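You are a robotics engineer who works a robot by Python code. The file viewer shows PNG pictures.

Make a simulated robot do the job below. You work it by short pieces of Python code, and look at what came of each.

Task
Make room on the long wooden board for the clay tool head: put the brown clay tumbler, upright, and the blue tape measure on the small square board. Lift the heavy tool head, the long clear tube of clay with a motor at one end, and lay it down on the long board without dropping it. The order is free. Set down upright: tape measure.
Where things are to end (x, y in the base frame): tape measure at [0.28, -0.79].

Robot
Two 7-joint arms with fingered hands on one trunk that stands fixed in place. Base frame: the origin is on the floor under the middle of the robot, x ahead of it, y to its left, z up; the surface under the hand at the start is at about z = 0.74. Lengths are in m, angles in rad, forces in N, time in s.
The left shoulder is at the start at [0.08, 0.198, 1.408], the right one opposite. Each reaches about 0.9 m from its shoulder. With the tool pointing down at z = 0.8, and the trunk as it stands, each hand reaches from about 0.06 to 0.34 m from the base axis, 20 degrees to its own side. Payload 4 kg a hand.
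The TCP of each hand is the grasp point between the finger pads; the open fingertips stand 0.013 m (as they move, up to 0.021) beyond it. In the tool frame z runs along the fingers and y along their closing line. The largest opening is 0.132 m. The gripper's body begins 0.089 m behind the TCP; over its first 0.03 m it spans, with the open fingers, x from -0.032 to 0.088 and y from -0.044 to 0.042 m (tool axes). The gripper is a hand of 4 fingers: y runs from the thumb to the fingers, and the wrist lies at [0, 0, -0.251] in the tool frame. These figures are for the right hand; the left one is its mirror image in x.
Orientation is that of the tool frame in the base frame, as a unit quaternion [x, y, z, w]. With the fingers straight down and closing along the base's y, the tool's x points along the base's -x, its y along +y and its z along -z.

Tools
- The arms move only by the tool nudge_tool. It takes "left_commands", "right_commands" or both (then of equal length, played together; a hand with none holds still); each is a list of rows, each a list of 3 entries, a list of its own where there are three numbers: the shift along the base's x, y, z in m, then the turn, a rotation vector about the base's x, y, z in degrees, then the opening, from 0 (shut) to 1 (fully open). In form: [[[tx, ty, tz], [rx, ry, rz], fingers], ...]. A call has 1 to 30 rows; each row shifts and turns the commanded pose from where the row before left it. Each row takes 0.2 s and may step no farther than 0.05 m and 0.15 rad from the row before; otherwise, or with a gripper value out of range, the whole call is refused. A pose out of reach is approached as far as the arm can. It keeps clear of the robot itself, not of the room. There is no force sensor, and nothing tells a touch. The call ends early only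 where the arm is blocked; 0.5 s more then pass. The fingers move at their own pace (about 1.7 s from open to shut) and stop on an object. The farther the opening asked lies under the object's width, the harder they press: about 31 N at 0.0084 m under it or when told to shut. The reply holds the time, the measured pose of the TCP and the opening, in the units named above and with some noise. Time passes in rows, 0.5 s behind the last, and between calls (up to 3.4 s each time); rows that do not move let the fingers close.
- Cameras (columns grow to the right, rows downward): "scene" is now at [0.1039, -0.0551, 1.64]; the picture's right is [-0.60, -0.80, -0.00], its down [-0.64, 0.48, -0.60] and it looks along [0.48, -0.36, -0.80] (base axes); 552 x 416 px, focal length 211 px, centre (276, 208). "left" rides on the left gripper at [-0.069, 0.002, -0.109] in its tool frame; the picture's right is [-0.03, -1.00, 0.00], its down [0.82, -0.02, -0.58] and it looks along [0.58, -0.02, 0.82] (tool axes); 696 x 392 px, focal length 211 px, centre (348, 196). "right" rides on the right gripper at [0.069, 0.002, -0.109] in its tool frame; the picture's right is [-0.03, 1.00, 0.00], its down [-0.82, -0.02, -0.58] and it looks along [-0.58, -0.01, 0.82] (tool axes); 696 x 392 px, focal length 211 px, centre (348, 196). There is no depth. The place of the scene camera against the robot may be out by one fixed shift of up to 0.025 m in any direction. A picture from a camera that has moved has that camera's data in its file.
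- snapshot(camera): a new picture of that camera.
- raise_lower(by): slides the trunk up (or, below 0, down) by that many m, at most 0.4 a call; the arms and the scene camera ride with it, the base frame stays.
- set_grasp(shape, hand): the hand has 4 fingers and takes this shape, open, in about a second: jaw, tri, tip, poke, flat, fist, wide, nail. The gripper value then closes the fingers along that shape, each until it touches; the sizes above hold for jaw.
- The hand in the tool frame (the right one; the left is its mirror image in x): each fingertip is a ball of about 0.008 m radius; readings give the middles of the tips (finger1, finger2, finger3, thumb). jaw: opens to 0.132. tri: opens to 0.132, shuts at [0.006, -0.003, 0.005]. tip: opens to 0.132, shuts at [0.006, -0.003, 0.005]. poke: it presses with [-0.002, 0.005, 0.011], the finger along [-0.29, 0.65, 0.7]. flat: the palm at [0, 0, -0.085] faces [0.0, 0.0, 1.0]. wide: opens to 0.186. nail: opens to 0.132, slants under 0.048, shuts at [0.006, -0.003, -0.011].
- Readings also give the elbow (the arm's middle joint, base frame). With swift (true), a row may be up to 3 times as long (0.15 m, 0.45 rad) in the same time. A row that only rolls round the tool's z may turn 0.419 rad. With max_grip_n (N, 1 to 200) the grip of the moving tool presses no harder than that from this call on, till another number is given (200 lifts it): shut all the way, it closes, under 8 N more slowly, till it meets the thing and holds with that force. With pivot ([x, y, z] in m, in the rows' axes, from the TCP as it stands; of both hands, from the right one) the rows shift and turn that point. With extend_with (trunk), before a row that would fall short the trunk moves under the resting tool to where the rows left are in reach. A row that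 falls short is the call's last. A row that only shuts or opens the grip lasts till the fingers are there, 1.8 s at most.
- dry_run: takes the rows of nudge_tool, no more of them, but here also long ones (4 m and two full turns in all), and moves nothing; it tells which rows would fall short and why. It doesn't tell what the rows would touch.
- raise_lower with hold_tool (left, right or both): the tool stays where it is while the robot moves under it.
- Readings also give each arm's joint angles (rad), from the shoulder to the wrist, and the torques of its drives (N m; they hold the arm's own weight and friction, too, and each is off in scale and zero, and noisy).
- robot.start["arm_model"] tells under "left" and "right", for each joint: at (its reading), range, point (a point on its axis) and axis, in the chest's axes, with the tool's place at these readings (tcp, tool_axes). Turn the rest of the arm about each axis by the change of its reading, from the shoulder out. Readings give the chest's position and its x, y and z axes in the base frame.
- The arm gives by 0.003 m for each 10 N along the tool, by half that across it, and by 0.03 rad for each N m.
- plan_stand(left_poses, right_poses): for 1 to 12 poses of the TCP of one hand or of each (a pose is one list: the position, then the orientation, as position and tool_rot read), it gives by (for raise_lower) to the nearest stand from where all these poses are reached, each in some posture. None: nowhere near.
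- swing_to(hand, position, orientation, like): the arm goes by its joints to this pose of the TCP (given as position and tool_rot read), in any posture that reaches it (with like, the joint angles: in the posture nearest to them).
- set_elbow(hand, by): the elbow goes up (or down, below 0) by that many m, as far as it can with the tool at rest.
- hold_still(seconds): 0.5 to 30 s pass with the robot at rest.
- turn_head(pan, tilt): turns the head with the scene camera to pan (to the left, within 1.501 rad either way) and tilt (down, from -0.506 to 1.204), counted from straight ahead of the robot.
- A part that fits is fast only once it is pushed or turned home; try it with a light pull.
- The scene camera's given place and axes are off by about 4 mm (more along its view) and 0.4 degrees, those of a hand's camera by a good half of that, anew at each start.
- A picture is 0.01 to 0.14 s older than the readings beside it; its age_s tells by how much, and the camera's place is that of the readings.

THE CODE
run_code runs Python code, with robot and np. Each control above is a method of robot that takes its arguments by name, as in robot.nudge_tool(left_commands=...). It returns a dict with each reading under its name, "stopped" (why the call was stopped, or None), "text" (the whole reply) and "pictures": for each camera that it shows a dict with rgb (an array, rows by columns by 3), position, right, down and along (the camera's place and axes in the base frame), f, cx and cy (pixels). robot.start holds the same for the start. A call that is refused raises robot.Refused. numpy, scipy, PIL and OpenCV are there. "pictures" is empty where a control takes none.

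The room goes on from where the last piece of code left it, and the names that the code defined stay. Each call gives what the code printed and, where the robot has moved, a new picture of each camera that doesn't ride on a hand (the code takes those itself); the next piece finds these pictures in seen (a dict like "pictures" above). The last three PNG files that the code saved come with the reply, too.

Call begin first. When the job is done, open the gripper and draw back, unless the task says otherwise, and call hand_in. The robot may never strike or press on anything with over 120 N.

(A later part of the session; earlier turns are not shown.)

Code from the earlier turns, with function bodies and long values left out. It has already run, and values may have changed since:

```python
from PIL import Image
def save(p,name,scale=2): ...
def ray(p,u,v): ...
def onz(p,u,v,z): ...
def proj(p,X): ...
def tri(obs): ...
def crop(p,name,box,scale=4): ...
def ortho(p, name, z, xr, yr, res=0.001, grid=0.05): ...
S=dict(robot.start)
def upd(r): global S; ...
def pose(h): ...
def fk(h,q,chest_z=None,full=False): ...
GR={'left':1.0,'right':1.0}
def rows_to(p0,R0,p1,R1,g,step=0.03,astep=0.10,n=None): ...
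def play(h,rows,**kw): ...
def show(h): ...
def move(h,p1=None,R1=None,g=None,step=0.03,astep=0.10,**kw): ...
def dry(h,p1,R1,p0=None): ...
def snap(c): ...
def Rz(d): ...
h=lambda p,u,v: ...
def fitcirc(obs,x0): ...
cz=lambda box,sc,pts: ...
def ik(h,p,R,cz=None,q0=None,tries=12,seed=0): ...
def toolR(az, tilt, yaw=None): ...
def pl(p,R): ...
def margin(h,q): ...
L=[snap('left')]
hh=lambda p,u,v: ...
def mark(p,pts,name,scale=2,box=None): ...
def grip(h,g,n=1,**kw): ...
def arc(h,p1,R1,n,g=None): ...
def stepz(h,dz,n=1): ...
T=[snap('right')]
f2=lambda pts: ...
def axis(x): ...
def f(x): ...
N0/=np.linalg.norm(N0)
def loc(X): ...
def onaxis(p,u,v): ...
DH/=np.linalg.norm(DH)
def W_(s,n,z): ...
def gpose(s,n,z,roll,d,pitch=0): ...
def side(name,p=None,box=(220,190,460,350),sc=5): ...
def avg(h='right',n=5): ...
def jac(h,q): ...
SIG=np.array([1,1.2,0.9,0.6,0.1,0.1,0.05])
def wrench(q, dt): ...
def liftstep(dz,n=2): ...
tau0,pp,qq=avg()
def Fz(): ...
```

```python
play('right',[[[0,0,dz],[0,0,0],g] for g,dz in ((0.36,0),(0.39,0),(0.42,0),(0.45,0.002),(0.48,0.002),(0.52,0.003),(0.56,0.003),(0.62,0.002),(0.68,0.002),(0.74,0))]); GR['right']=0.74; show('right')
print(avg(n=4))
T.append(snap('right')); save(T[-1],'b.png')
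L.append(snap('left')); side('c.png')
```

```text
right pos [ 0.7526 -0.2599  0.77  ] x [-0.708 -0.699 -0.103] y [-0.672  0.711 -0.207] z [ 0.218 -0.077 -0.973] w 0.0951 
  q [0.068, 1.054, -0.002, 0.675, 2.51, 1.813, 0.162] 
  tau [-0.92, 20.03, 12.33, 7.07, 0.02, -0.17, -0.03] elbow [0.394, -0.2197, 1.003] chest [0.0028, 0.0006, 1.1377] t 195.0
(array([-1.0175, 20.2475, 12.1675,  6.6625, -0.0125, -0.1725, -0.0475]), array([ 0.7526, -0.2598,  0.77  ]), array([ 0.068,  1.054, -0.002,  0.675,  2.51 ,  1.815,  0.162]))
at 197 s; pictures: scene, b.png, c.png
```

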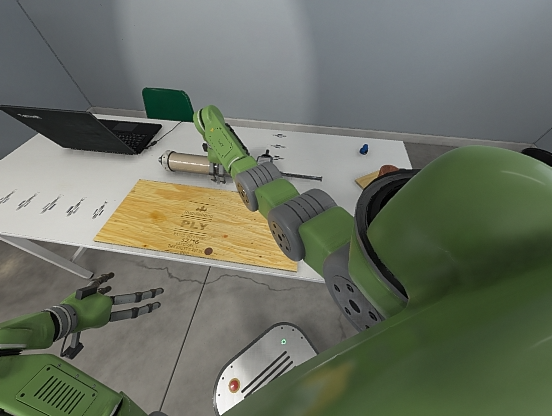

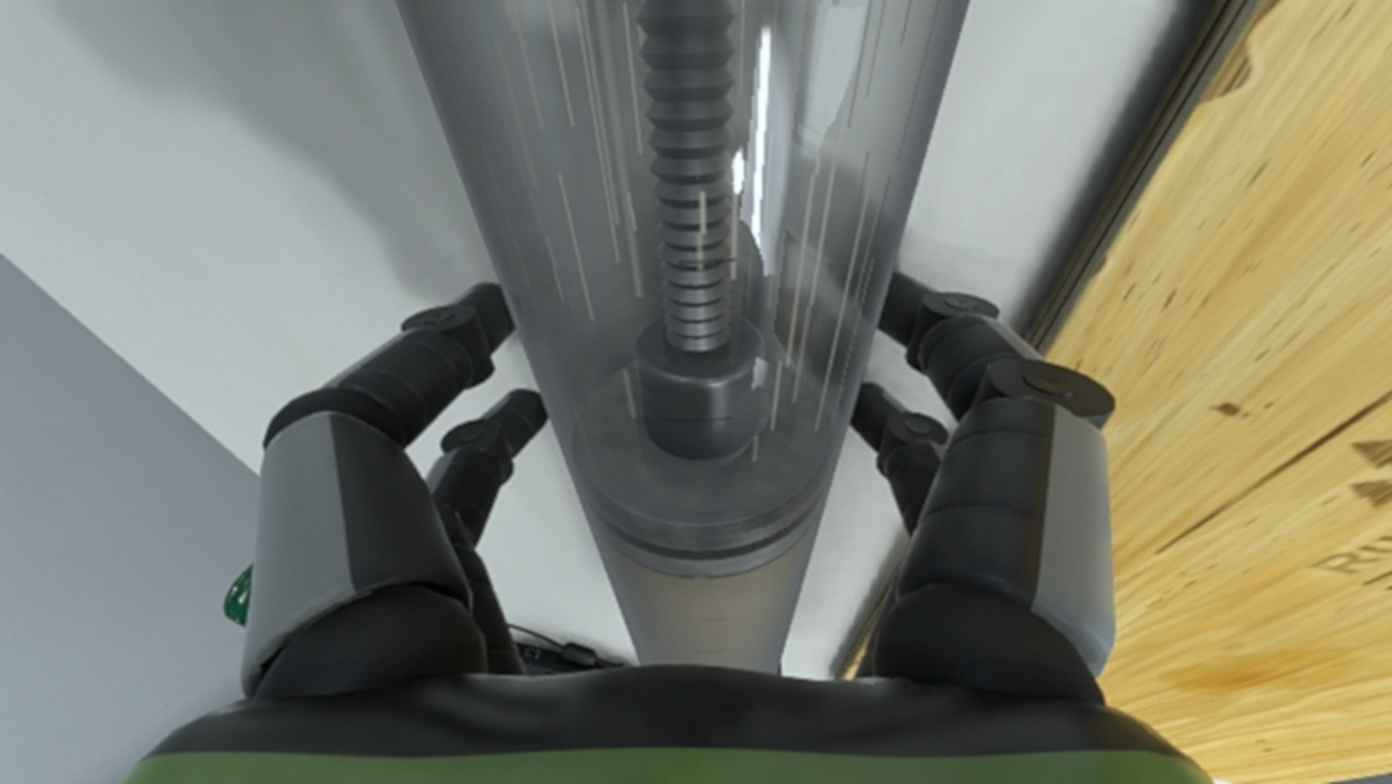

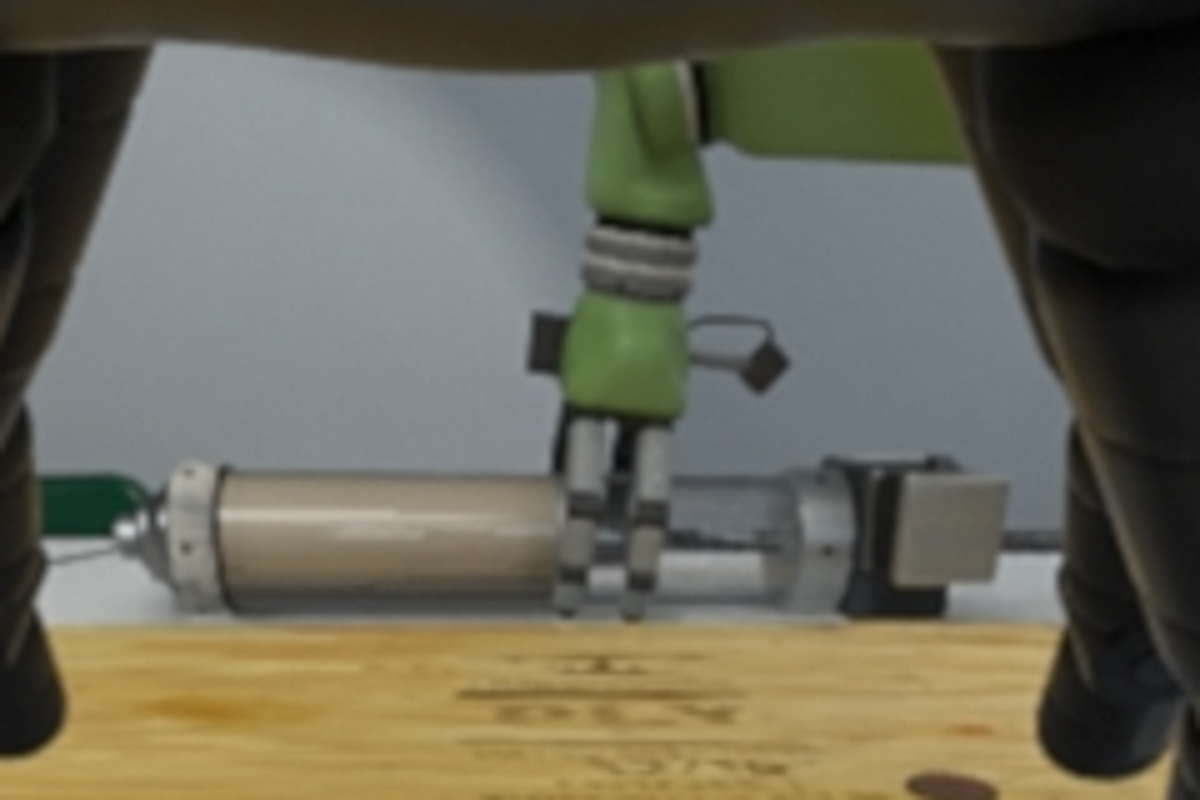

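```python
p0,R0=pose('right'); move('right',p0+[0,0,0.014],step=0.005)
r=upd(robot.raise_lower(by=-0.04,hold_tool='both')); show('right'); show('left')
p,R=gpose(0.055,0.001,0.799,10,0.018,14)
print(ik('right',p,R,tries=1))
dry('right',p,R)
```

```text
right pos [ 0.7531 -0.2601  0.7834] x [-0.708 -0.699 -0.103] y [-0.672  0.711 -0.207] z [ 0.218 -0.077 -0.973] w 0.0951 
  q [0.068, 1.044, 0.028, 0.698, 2.484, 1.869, 0.133] 
  tau [-0.91, 19.86, 12.67, 7.06, -0.06, -0.14, -0.05] elbow [0.3882, -0.2178, 1.0059] chest [0.0027, 0.0007, 1.1377] t 198.0
right pos [ 0.7515 -0.2583  0.7845] x [-0.708 -0.699 -0.103] y [-0.672  0.711 -0.207] z [ 0.218 -0.077 -0.973] w 0.0951 
  q [0.068, 1.129, -0.103, 0.846, 2.407, 2.019, 0.051] 
  tau [-0.9, 20.71, 12.07, 6.65, 0.03, -0.27, 0.0] elbow [0.3893, -0.2168, 0.9752] chest [0.0036, 0.0005, 1.1028] t 199.4
left pos [0.4404 0.161  0.8099] x [ 0.501 -0.637  0.586] y [-0.786 -0.618  0.001] z [ 0.362 -0.461 -0.81 ] w 0.1319 
  q [0.286, -0.314, 0.756, 1.995, 2.503, 2.873, -0.492] 
  tau [0.67, 6.03, 9.83, 5.88, 0.33, 0.05, -0.02] elbow [0.1322, 0.2132, 0.8059] chest [0.0036, 0.0005, 1.1028] t 199.4
(np.float64(8.394550131285513e-08), array([ 0.0687,  1.2207, -0.1559,  0.7131,  2.6486,  1.7903,  0.1908]))
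every row is in reach
right fingertips at the last pose, as now bent (base frame): [[0.735, -0.2, 0.761], [0.759, -0.174, 0.771], [0.833, -0.257, 0.79], [0.809, -0.282, 0.781]]
at 199 s; pictures: scene
```

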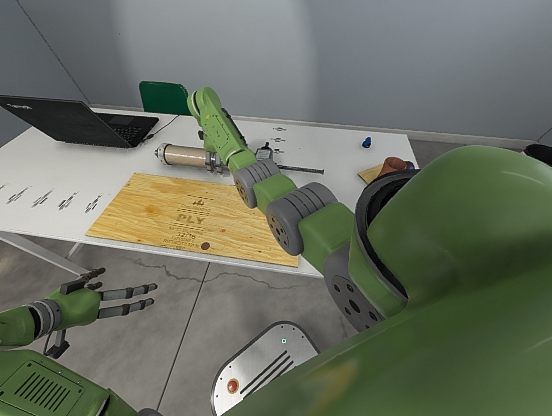

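```python
move('right',p,R,step=0.008,astep=0.03)
p,R=gpose(0.055,0.001,0.7865,10,0.018,14); GP,GRot=p,R
move('right',p,R,g=0.66,step=0.005)
tau0,pp,qq=avg(); print(tau0,pp,GP)
def tipsW(h='right'):
    p,R=pose(h); return p+R.apply(np.array(S[h+'_fingertips']))
print(np.array([loc(x) for x in tipsW()]))
T.append(snap('right')); save(T[-1],'a.png')
L.append(snap('left')); side('c.png')
```

```text
right pos [ 0.7827 -0.2287  0.7804] x [-0.691 -0.681 -0.244] y [-0.66   0.731 -0.172] z [ 0.296  0.043 -0.954] w 0.0951 
  q [0.066, 1.21, -0.15, 0.733, 2.641, 1.803, 0.188] 
  tau [-0.81, 20.94, 12.05, 6.67, 0.23, -0.23, -0.01] elbow [0.4004, -0.2182, 0.9892] chest [0.0036, 0.0005, 1.1028] t 201.2
right pos [ 0.7828 -0.2279  0.7699] x [-0.691 -0.682 -0.241] y [-0.663  0.73  -0.164] z [ 0.288  0.047 -0.956] w 0.0795 
  q [0.068, 1.22, -0.166, 0.698, 2.665, 1.761, 0.204] 
  tau [-0.89, 20.85, 12.51, 7.0, 0.13, -0.2, -0.03] elbow [0.3999, -0.2186, 0.9908] chest [0.0036, 0.0005, 1.1028] t 202.2
[-0.968 20.958 12.406  6.766  0.138 -0.18  -0.05 ] [ 0.7828 -0.228   0.77  ] [ 0.7817 -0.2279  0.7693]
[[ 0.0461 -0.045   0.7525]
 [ 0.0818 -0.0462  0.7612]
 [ 0.0773  0.0564  0.7764]
 [ 0.042   0.0561  0.7695]]
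at 205 s; pictures: scene, a.png, c.png
```

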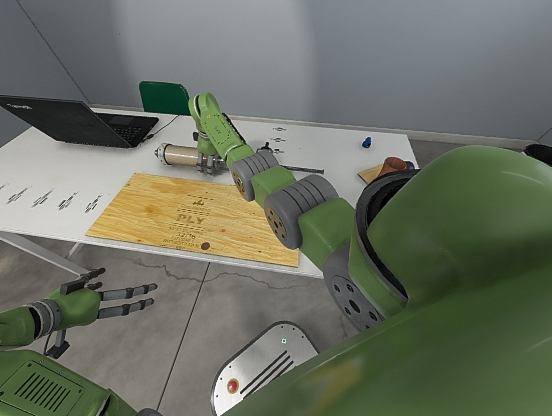

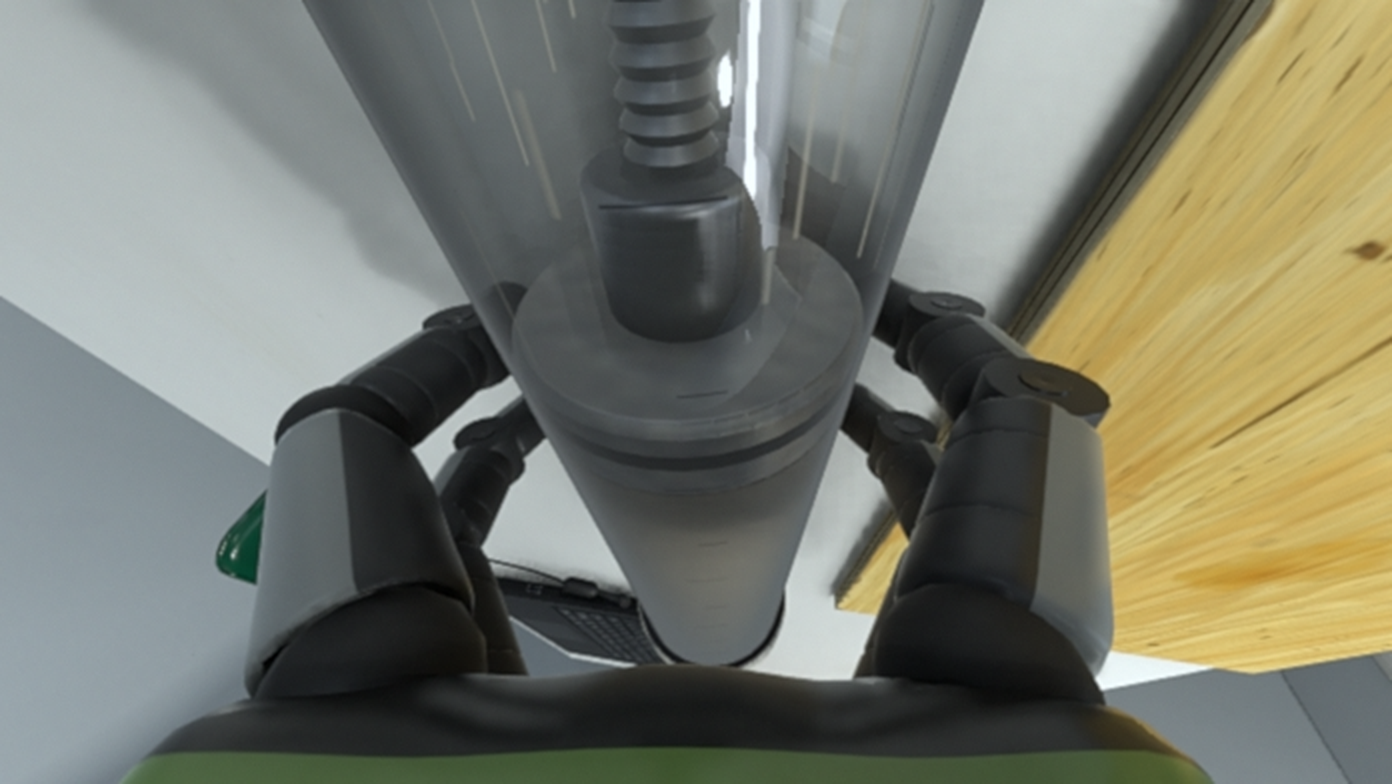

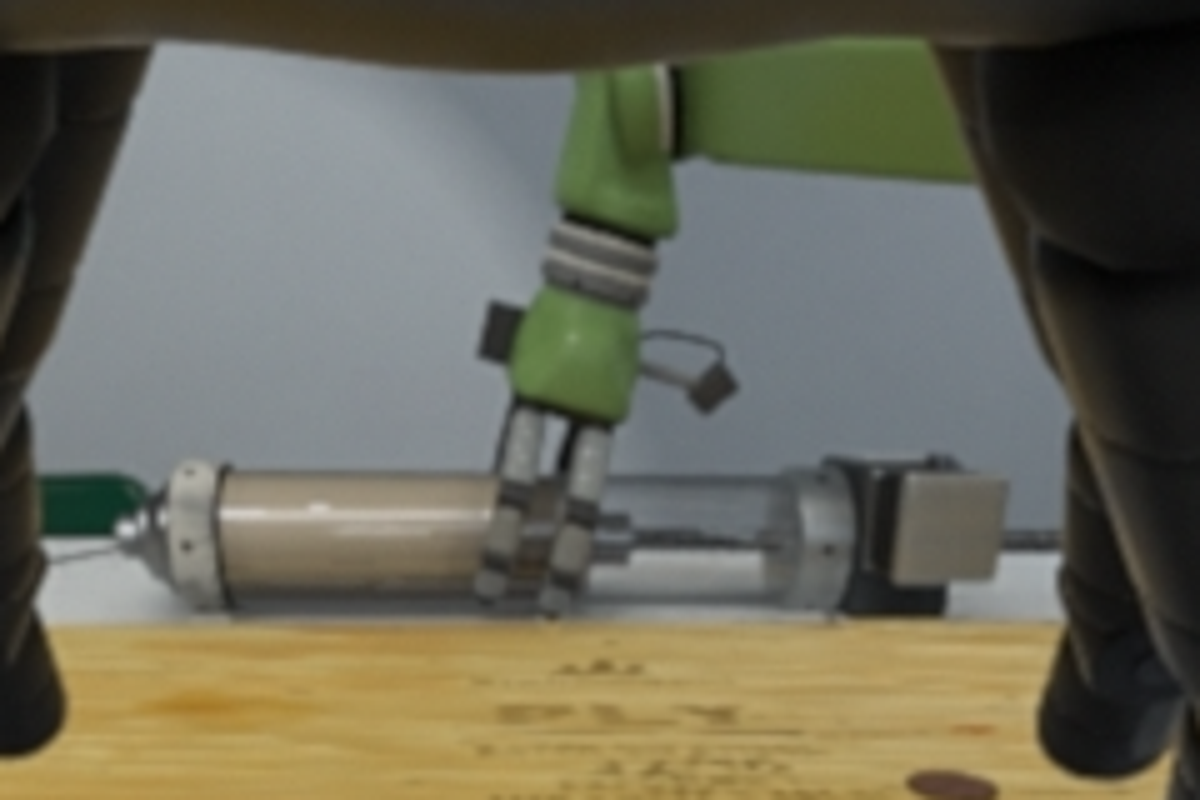

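```python
play('right',[[[0,0,dz],[0,0,0],g] for g,dz in ((0.6,-0.002),(0.55,-0.001),(0.5,-0.001),(0.46,0),(0.42,0),(0.38,0),(0.3,0))],max_grip_n=200)
grip('right',0.0,2)
print(np.array([loc(x) for x in tipsW()]))
T.append(snap('right')); save(T[-1],'a.png'); TG0=T[-1]
L.append(snap('left')); LG0=L[-1]
for i in range(8):
    liftstep(0.004)
    if S['right_position'][2]>0.7735: break
print(S['right_fingertips'],S['right_joint torques'])
T.append(snap('right')); save(T[-1],'b.png')
L.append(snap('left')); side('c.png')
```

```text
right pos [ 0.783  -0.2293  0.7638] x [-0.688 -0.684 -0.244] y [-0.668  0.727 -0.157] z [ 0.285  0.055 -0.957] w 0.0557 
  q [0.07, 1.225, -0.173, 0.682, 2.681, 1.74, 0.202] 
  tau [-2.15, 22.52, 13.22, 7.61, 0.5, 0.76, 0.13] elbow [0.3998, -0.2202, 0.9936] chest [0.0047, -0.0002, 1.1009] t 207.9
  tips [[0.0176, 0.0316, 0.0051], [-0.0185, 0.0398, 0.0052], [-0.0178, -0.0346, 0.004], [0.0184, -0.0339, 0.0029]]
[[ 0.0449 -0.0243  0.7497]
 [ 0.0801 -0.0325  0.7571]
 [ 0.0764  0.0408  0.7698]
 [ 0.0411  0.04    0.7619]]
[ 0.7829 -0.2294  0.7639] 0.0557 [-0.244 -0.157 -0.957] ('F 8.5  Mn -1.10 Md 1.42  ds -0.130 dn -0.168', array([-0.61, -0.61, -0.1 ,  0.38, -0.04, -0.01,  0.04]))
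[ 0.7827 -0.229   0.7644] 0.0558 [-0.24  -0.156 -0.958] ('F 13.5  Mn -0.90 Md 1.60  ds -0.067 dn -0.118', array([-1.39, -0.46, -0.23,  0.39,  0.  ,  0.01, -0.01]))
[ 0.7818 -0.2288  0.7646] 0.0558 [-0.239 -0.155 -0.959] ('F 18.7  Mn -0.77 Md 1.33  ds -0.041 dn -0.071', array([-0.83, -0.5 , -0.22,  0.4 , -0.02, -0.  ,  0.02]))
[ 0.7806 -0.2287  0.7642] 0.0557 [-0.234 -0.151 -0.96 ] ('F 24.1  Mn -0.70 Md 1.09  ds -0.029 dn -0.045', array([-0.63, -0.68, -0.32,  0.57, -0.05, -0.01,  0.05]))
[ 0.7796 -0.2285  0.7646] 0.0551 [-0.234 -0.151 -0.96 ] ('F 28.3  Mn -0.64 Md 0.80  ds -0.023 dn -0.028', array([ 0.01, -0.51, -0.46,  0.58, -0.09, -0.03,  0.09]))
[ 0.7817 -0.2281  0.7809] 0.0541 [-0.247 -0.16  -0.956] ('F 39.1  Mn -0.81 Md 0.37  ds -0.021 dn -0.010', array([ 0.  , -0.76, -0.55,  0.76,  0.01,  0.02, -0.02]))
[[0.0174, 0.0351, 0.0063], [-0.0188, 0.0405, 0.0052], [-0.0184, -0.0335, 0.0038], [0.0177, -0.0321, 0.0033]] [-1.03, 46.77, 32.07, 21.24, 0.51, -1.48, -0.11]
at 219 s; pictures: scene, a.png, b.png, c.png
```

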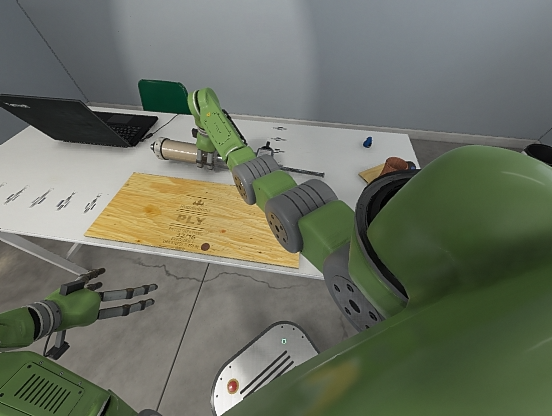

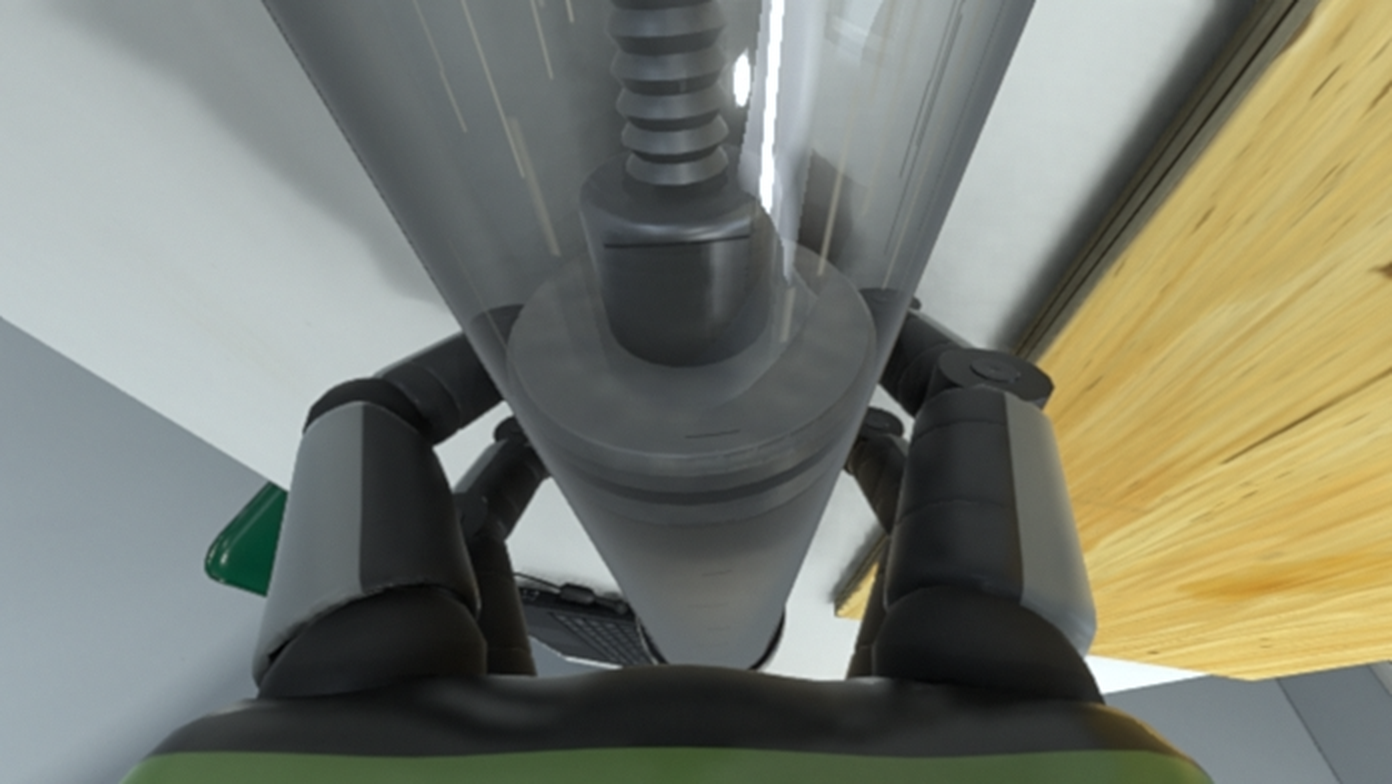

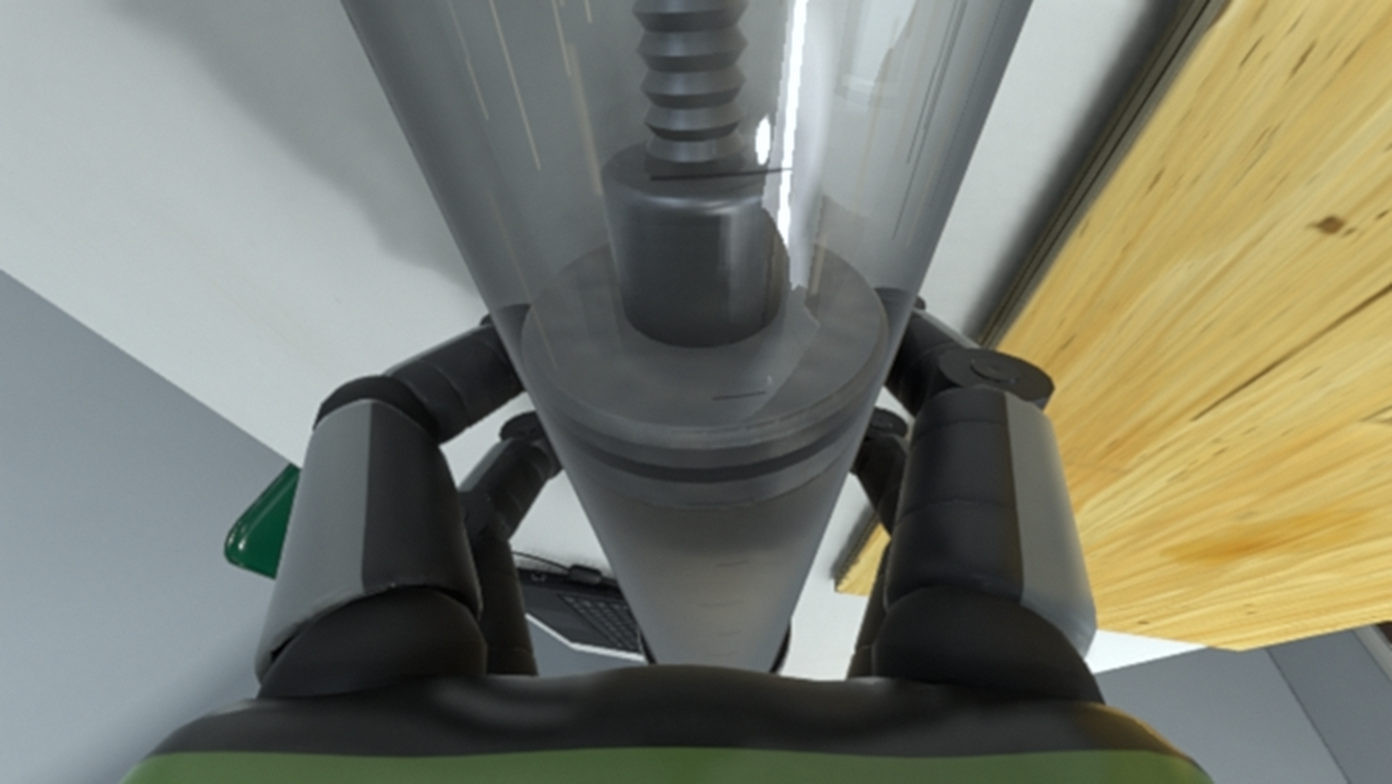

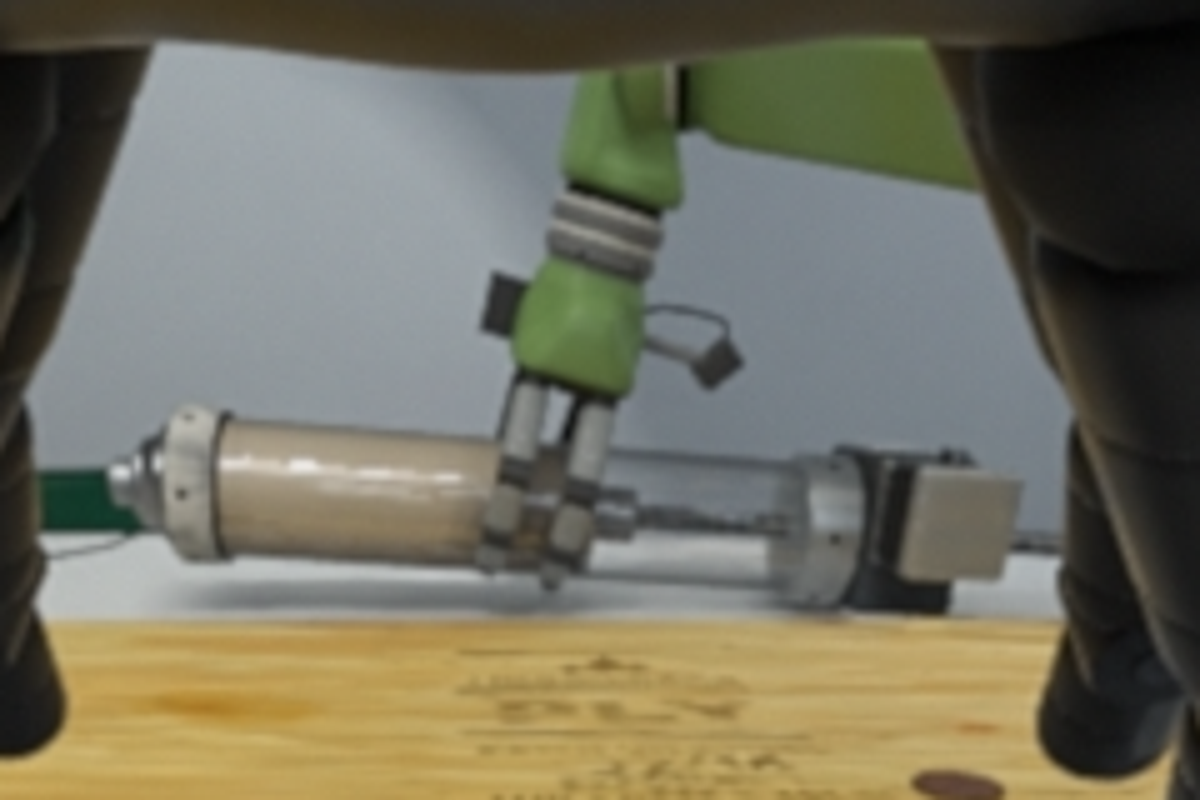

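```python
cmd=0.024-0.004
for i in range(12):
    liftstep(-0.004,3); cmd-=0.004
    if Fz()<17: break
print(cmd)
L.append(snap('left')); side('c.png')
```

```text
[ 0.7817 -0.2283  0.7784] 0.0541 [-0.237 -0.154 -0.959] ('F 38.8  Mn -0.67 Md 0.36  ds -0.017 dn -0.009', array([ 0.23,  0.15, -0.61,  0.34, -0.01, -0.  ,  0.01]))
[ 0.7821 -0.2287  0.7757] 0.0541 [-0.229 -0.151 -0.961] ('F 38.4  Mn -0.49 Md 0.39  ds -0.013 dn -0.010', array([-0.07, -0.44, -0.55,  0.6 , -0.05, -0.01,  0.05]))
[ 0.7814 -0.2287  0.7705] 0.0539 [-0.234 -0.156 -0.96 ] ('F 37.1  Mn -0.13 Md 0.26  ds -0.003 dn -0.007', array([-0.1 ,  0.21, -0.7 ,  0.37, -0.03, -0.01,  0.04]))
[ 0.7812 -0.2287  0.7664] 0.0539 [-0.23  -0.156 -0.961] ('F 36.9  Mn -0.31 Md 0.38  ds -0.008 dn -0.010', array([ 0.27, -0.39, -0.55,  0.57, -0.05, -0.01,  0.05]))
[ 0.7814 -0.2291  0.7662] 0.0539 [-0.229 -0.154 -0.961] ('F 33.3  Mn 0.03 Md 0.35  ds 0.001 dn -0.010', array([-0.22, -0.4 , -0.56,  0.59, -0.06, -0.01,  0.06]))
[ 0.7815 -0.2292  0.766 ] 0.0543 [-0.231 -0.153 -0.961] ('F 29.0  Mn 0.20 Md 0.13  ds 0.007 dn -0.005', array([-0.58, -0.21, -0.5 ,  0.45, -0.05, -0.01,  0.06]))
[ 0.7811 -0.2288  0.7655] 0.0543 [-0.233 -0.153 -0.96 ] ('F 22.3  Mn 0.43 Md 0.03  ds 0.019 dn -0.001', array([-0.76, -0.04, -0.41,  0.3 , -0.12, -0.04,  0.13]))
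[ 0.781  -0.2287  0.7651] 0.054 [-0.236 -0.15  -0.96 ] ('F 14.2  Mn -0.02 Md 0.35  ds -0.001 dn -0.024', array([-1.09, -0.25, -0.28,  0.32, -0.05, -0.01,  0.05]))
-0.012
at 233 s; pictures: scene, c.png
```

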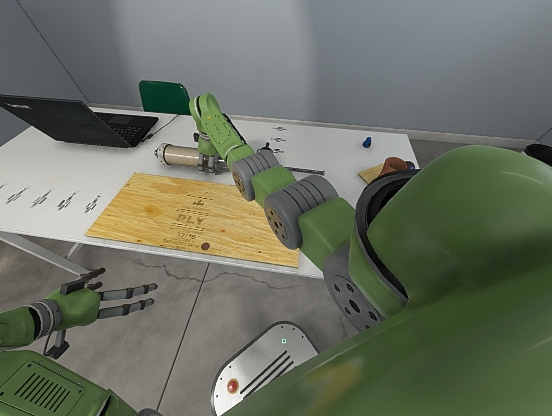

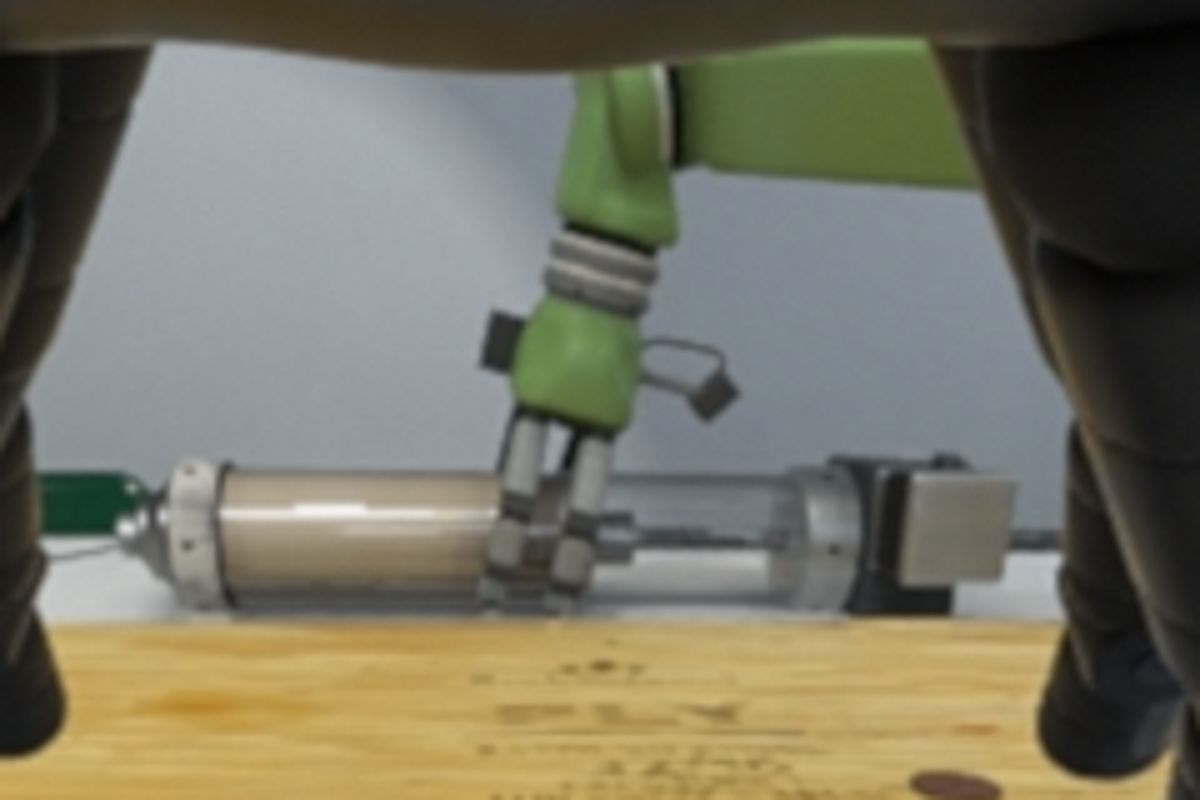

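```python
play('right',[[[0,0,dz],[0,0,0],g] for g,dz in ((0.34,0),(0.37,0),(0.40,0.001),(0.43,0.002),(0.47,0.002),(0.52,0.003),(0.56,0.003),(0.62,0.003),(0.68,0.003),(0.72,0.003))]); GR['right']=0.72; show('right')
p,R=gpose(0.033,0.0,0.797,10,0.018,11)
dry('right',p,R)
move('right',p,R,step=0.006,astep=0.02)
T.append(snap('right')); 
mark(T[-1],[W_(s,0.0,0.785) for s in(-0.01,0.02,0.04,0.1,0.23)],'a.png')
```

```text
right pos [ 0.7819 -0.2274  0.7797] x [-0.692 -0.681 -0.239] y [-0.662  0.731 -0.165] z [ 0.287  0.044 -0.957] w 0.0941 
  q [0.065, 1.204, -0.134, 0.712, 2.644, 1.796, 0.192] 
  tau [-0.98, 21.44, 12.07, 6.43, 0.18, -0.24, -0.02] elbow [0.4012, -0.2166, 0.9944] chest [0.0027, -0.0005, 1.102] t 235.9
every row is in reach
right fingertips at the last pose, as now bent (base frame): [[0.716, -0.216, 0.76], [0.739, -0.189, 0.767], [0.815, -0.271, 0.787], [0.79, -0.296, 0.779]]
right pos [ 0.7648 -0.2431  0.7782] x [-0.697 -0.69  -0.195] y [-0.669  0.724 -0.17 ] z [ 0.258  0.012 -0.966] w 0.0957 
  q [0.079, 1.131, -0.093, 0.803, 2.552, 1.923, 0.112] 
  tau [-1.45, 21.24, 12.12, 6.78, 0.04, -0.22, -0.02] elbow [0.3942, -0.2219, 0.9745] chest [0.0026, -0.0007, 1.102] t 237.2
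at 237 s; pictures: scene, a.png
```

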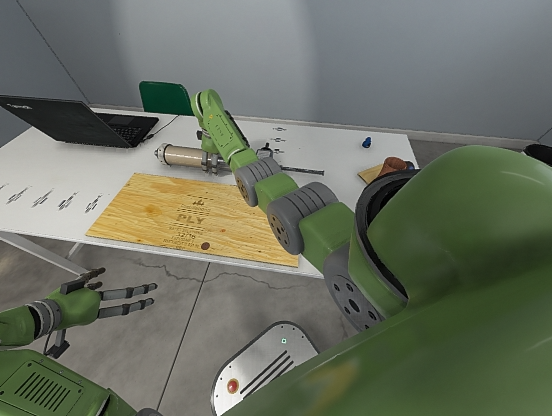

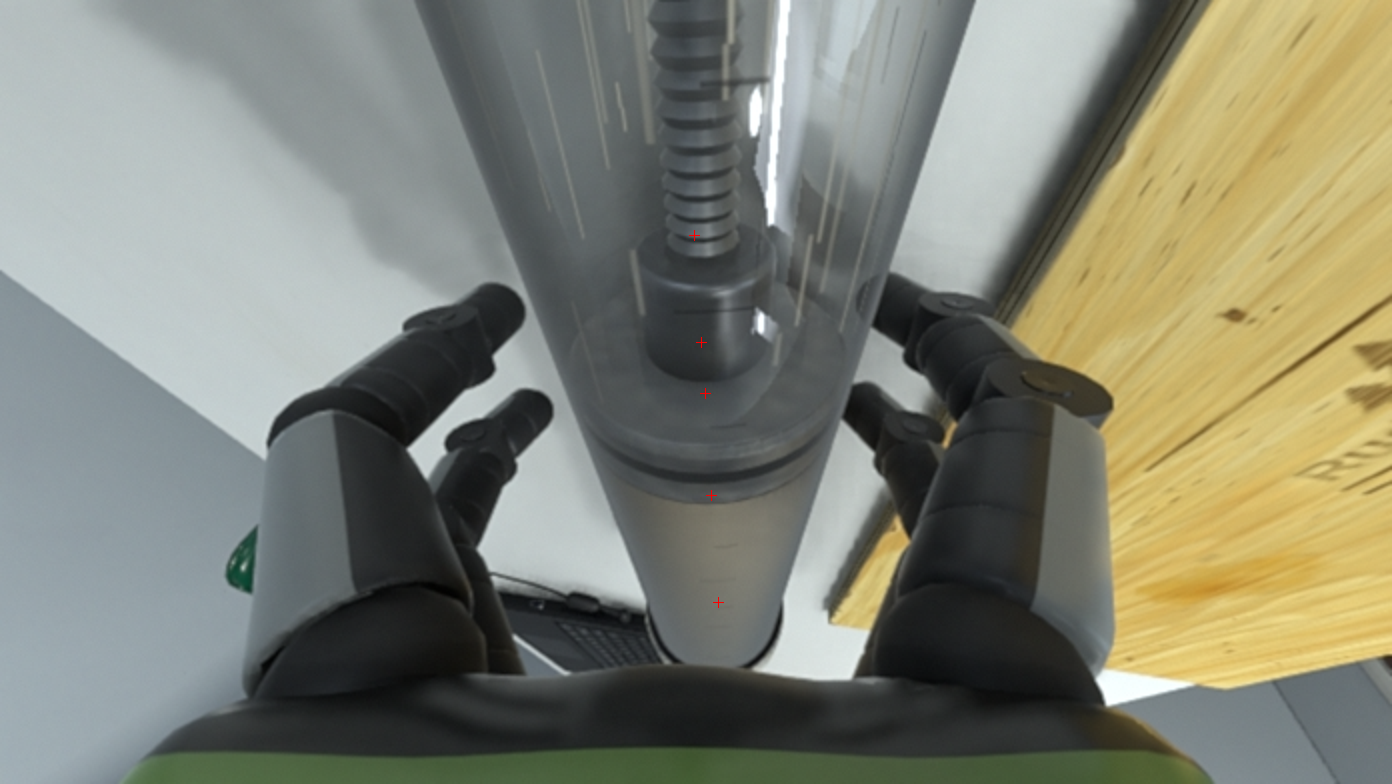

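```python
p,R=gpose(0.033,-0.002,0.786,10,0.018,11); GP,GRot=p,R
move('right',p,R,g=0.66,step=0.005)
tau0,pp,qq=avg(n=4); print(tau0,pp,GP)
print(np.array([loc(x) for x in tipsW()]))
dz=-(tipsW()[:,2].min()-0.7485); dz=max(min(dz,0),-0.005); print(dz)
play('right',[[[0,0,d],[0,0,0],g] for g,d in ((0.6,dz/2),(0.55,dz/4),(0.5,dz/4),(0.46,0),(0.42,0),(0.38,0),(0.3,0))],max_grip_n=200)
grip('right',0.0,2); GRIPZ=S['right_position'][2]; GRIPP,GRIPR=pose('right')
print(np.array([loc(x) for x in tipsW()]))
T.append(snap('right')); save(T[-1],'a.png'); TG0=T[-1]
cmd=dz
for i in range(8):
    liftstep(0.004); cmd+=0.004
    if S['right_position'][2]>0.775: break
print(cmd,S['right_fingertips'],S['right_joint torques'])
T.append(snap('right')); save(T[-1],'b.png')
L.append(snap('left')); side('c.png')
```

```text
right pos [ 0.7627 -0.2432  0.7695] x [-0.697 -0.69  -0.195] y [-0.669  0.724 -0.17 ] z [ 0.258  0.012 -0.966] w 0.0801 
  q [0.077, 1.115, -0.096, 0.81, 2.559, 1.906, 0.12] 
  tau [-0.74, 20.43, 12.31, 7.15, 0.13, -0.25, -0.09] elbow [0.3921, -0.2226, 0.9668] chest [0.0027, -0.0005, 1.102] t 238.0
[-0.935  20.5175 12.285   6.725   0.1    -0.16   -0.0475] [ 0.7627 -0.2435  0.7696] [ 0.7633 -0.2418  0.7686]
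[[ 0.0207 -0.0474  0.7523]
 [ 0.055  -0.0481  0.7584]
 [ 0.053   0.0532  0.7763]
 [ 0.0171  0.0526  0.769 ]]
-0.0038080312023841545
right pos [ 0.7637 -0.2432  0.7637] x [-0.692 -0.695 -0.194] y [-0.675  0.718 -0.166] z [ 0.255  0.016 -0.967] w 0.0547 
  q [0.079, 1.115, -0.101, 0.801, 2.571, 1.89, 0.12] 
  tau [-2.12, 21.41, 12.86, 7.22, 0.49, 0.89, 0.18] elbow [0.3921, -0.2209, 0.9704] chest [0.0044, -0.0005, 1.1025] t 243.0
  tips [[0.0173, 0.033, 0.004], [-0.0178, 0.0387, 0.005], [-0.0176, -0.0334, 0.004], [0.018, -0.0329, 0.0025]]
[[ 0.0207 -0.0293  0.751 ]
 [ 0.0554 -0.0351  0.7559]
 [ 0.0531  0.0358  0.7688]
 [ 0.018   0.0354  0.7633]]
[ 0.7636 -0.2432  0.7638] 0.0548 [-0.194 -0.166 -0.967] ('F 8.7  Mn -0.58 Md 1.54  ds -0.067 dn -0.176', array([-1.64, -0.56, -0.18,  0.41, -0.03,  0.  ,  0.03]))
[ 0.7633 -0.243   0.7639] 0.0552 [-0.193 -0.163 -0.968] ('F 14.1  Mn -0.73 Md 1.56  ds -0.051 dn -0.110', array([-1.44, -0.81, -0.11,  0.48, -0.02,  0.01,  0.01]))
[ 0.7627 -0.2432  0.7637] 0.0546 [-0.189 -0.164 -0.968] ('F 19.9  Mn -0.65 Md 0.99  ds -0.033 dn -0.050', array([-0.55, -0.59, -0.32,  0.51, -0.05,  0.  ,  0.04]))
[ 0.7614 -0.2437  0.7644] 0.0543 [-0.183 -0.161 -0.97 ] ('F 25.9  Mn -0.93 Md 0.89  ds -0.036 dn -0.034', array([ 0.09, -0.84, -0.26,  0.6 , -0.02,  0.01,  0.01]))
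[ 0.7639 -0.2437  0.7658] 0.0539 [-0.182 -0.169 -0.969] ('F 38.0  Mn -0.17 Md 0.29  ds -0.004 dn -0.008', array([ 0.19, -0.31, -0.62,  0.58, -0.03,  0.01,  0.02]))
[ 0.7613 -0.2428  0.7803] 0.0536 [-0.176 -0.163 -0.971] ('F 39.8  Mn 0.02 Md 0.47  ds 0.001 dn -0.012', array([-0.19, -0.37, -0.43,  0.48, -0.01,  0.01,  0.  ]))
0.020191968797615846 [[0.0182, 0.0365, 0.0051], [-0.018, 0.0409, 0.0058], [-0.0179, -0.0334, 0.0052], [0.0181, -0.0305, 0.0032]] [-1.18, 46.7, 32.19, 21.19, 0.62, -1.26, 0.08]
at 253 s; pictures: scene, a.png, b.png, c.png
```

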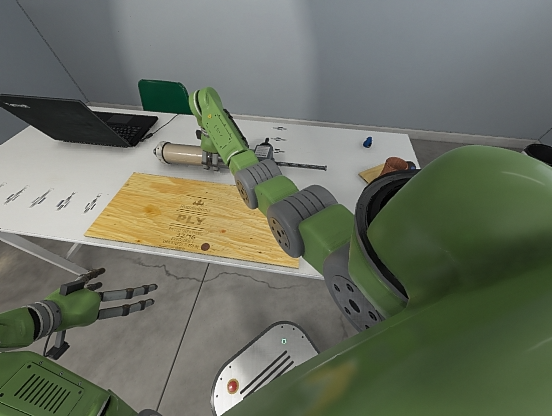

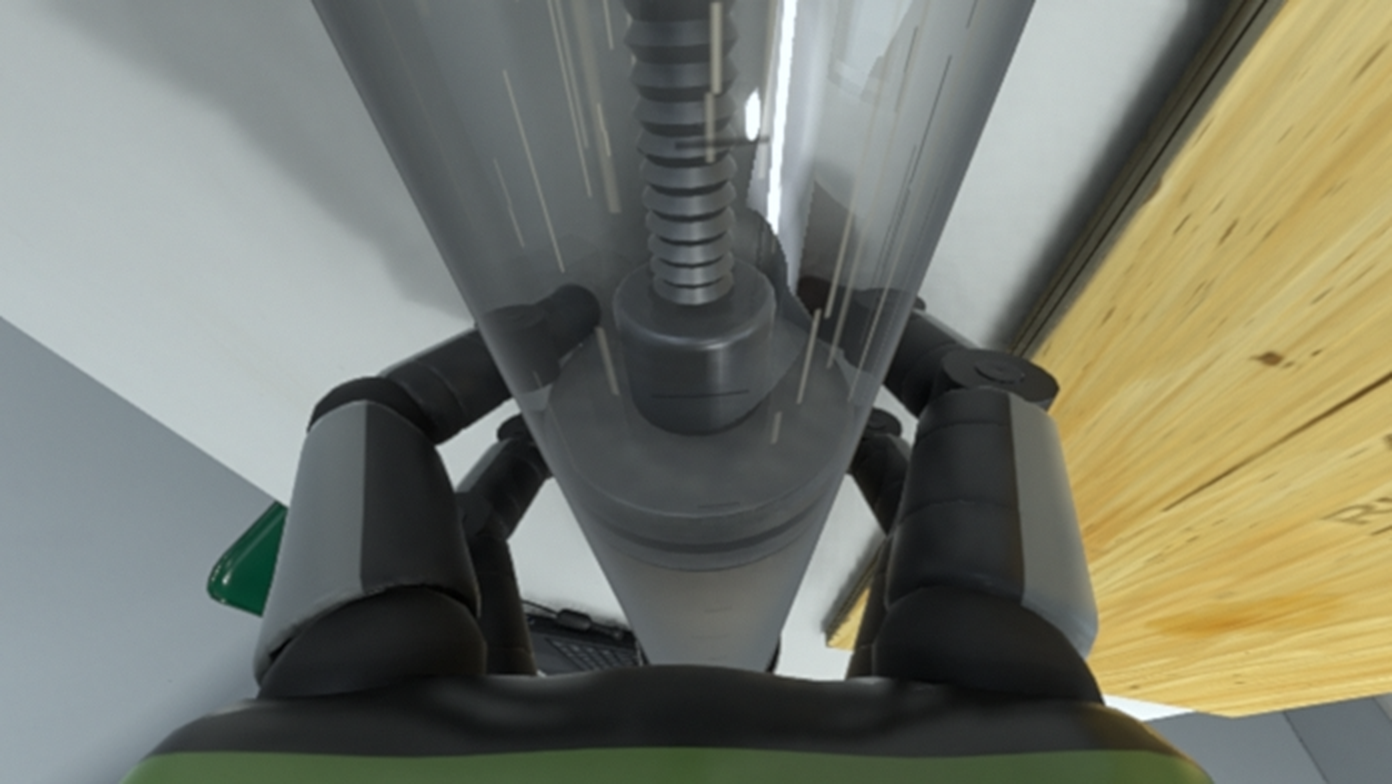

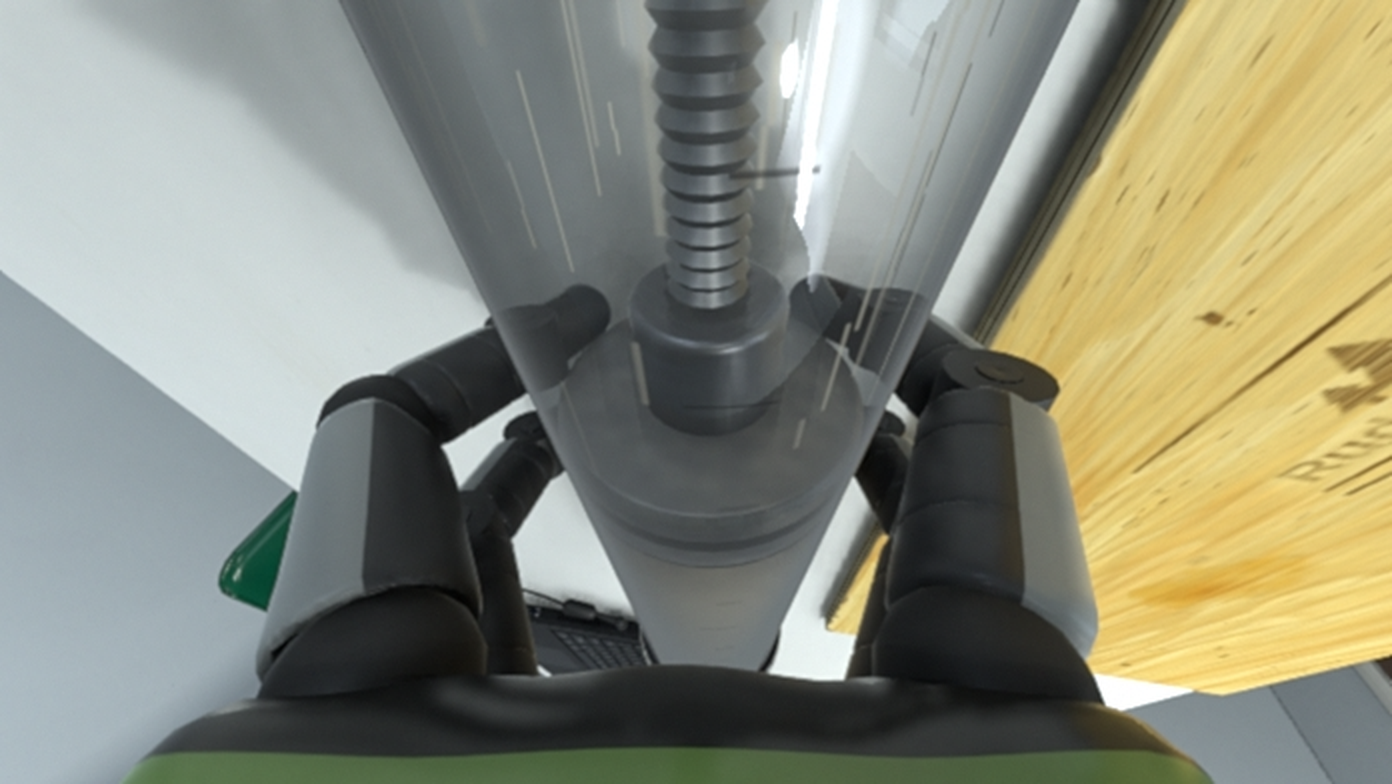

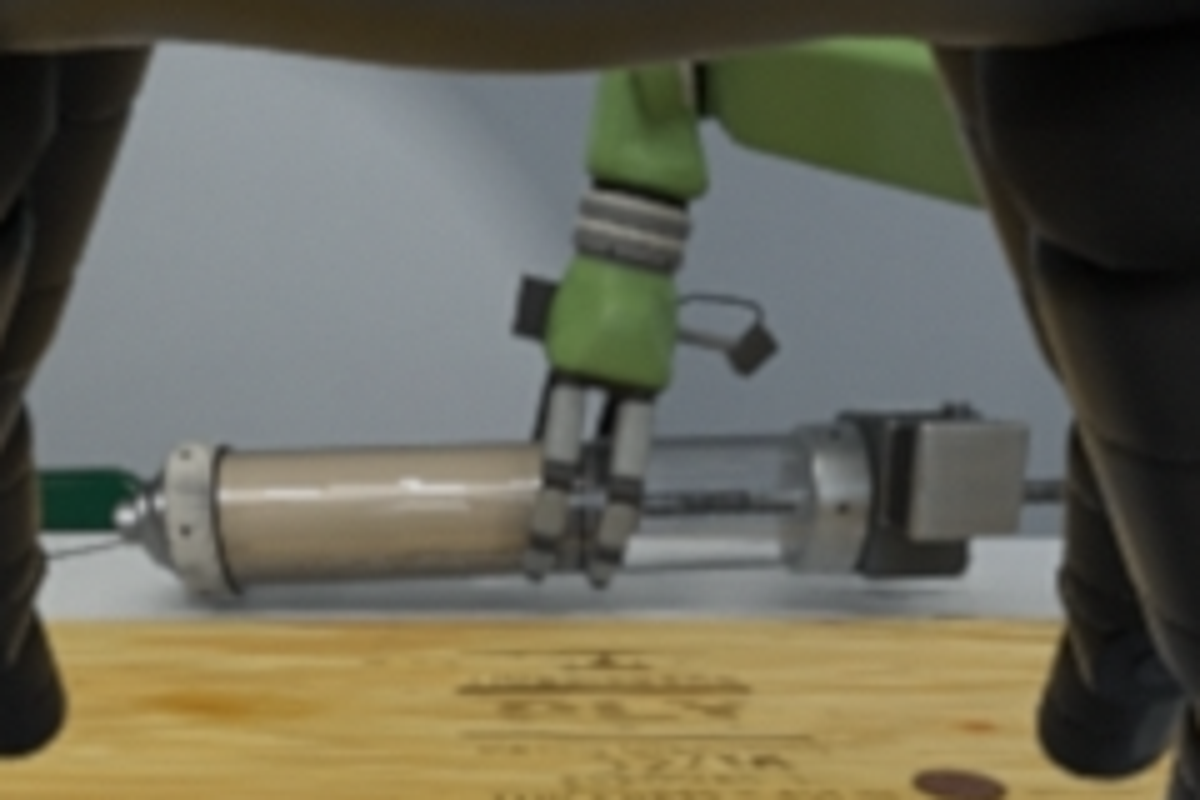

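```python
Ta=snap('right')
upd(robot.hold_still(seconds=4)); show('right'); print(S['right_fingertips'])
Tb=snap('right'); L.append(snap('left')); side('c.png')
im=np.concatenate([Ta['rgb'][:330,220:480],Tb['rgb'][:330,220:480]],1); Image.fromarray(im).resize((1300,825),Image.BICUBIC).save('b.png')
p0,R0=pose('right'); print(loc(p0))
mv=0.06*DH-0.22*N0
print(robot.dry_run(right_commands=[[[0,0,0.045],[0,0,0],0],[mv.tolist(),[0,0,0],0],[[0,0,-0.07],[0,0,0],0]])['text'])
```

```text
right pos [ 0.7611 -0.2429  0.7802] x [-0.699 -0.693 -0.176] y [-0.673  0.721 -0.163] z [ 0.24   0.005 -0.971] w 0.0536 
  q [0.073, 1.098, -0.058, 0.845, 2.499, 2.0, 0.075] 
  tau [-0.94, 46.33, 32.53, 21.39, 0.66, -1.31, 0.05] elbow [0.3928, -0.2208, 0.9713] chest [0.0086, -0.0015, 1.1015] t 257.2
[[0.0182, 0.0365, 0.0051], [-0.018, 0.0409, 0.0058], [-0.0178, -0.032, 0.0045], [0.0181, -0.0305, 0.0032]]
[0.0341 0.0003 0.7802]
every row is in reach
right fingertips at the last pose, as now bent (base frame): [[0.616, -0.03, 0.75], [0.638, -0.001, 0.755], [0.686, -0.054, 0.768], [0.659, -0.078, 0.763]]
at 257 s; pictures: scene, c.png, b.png
```

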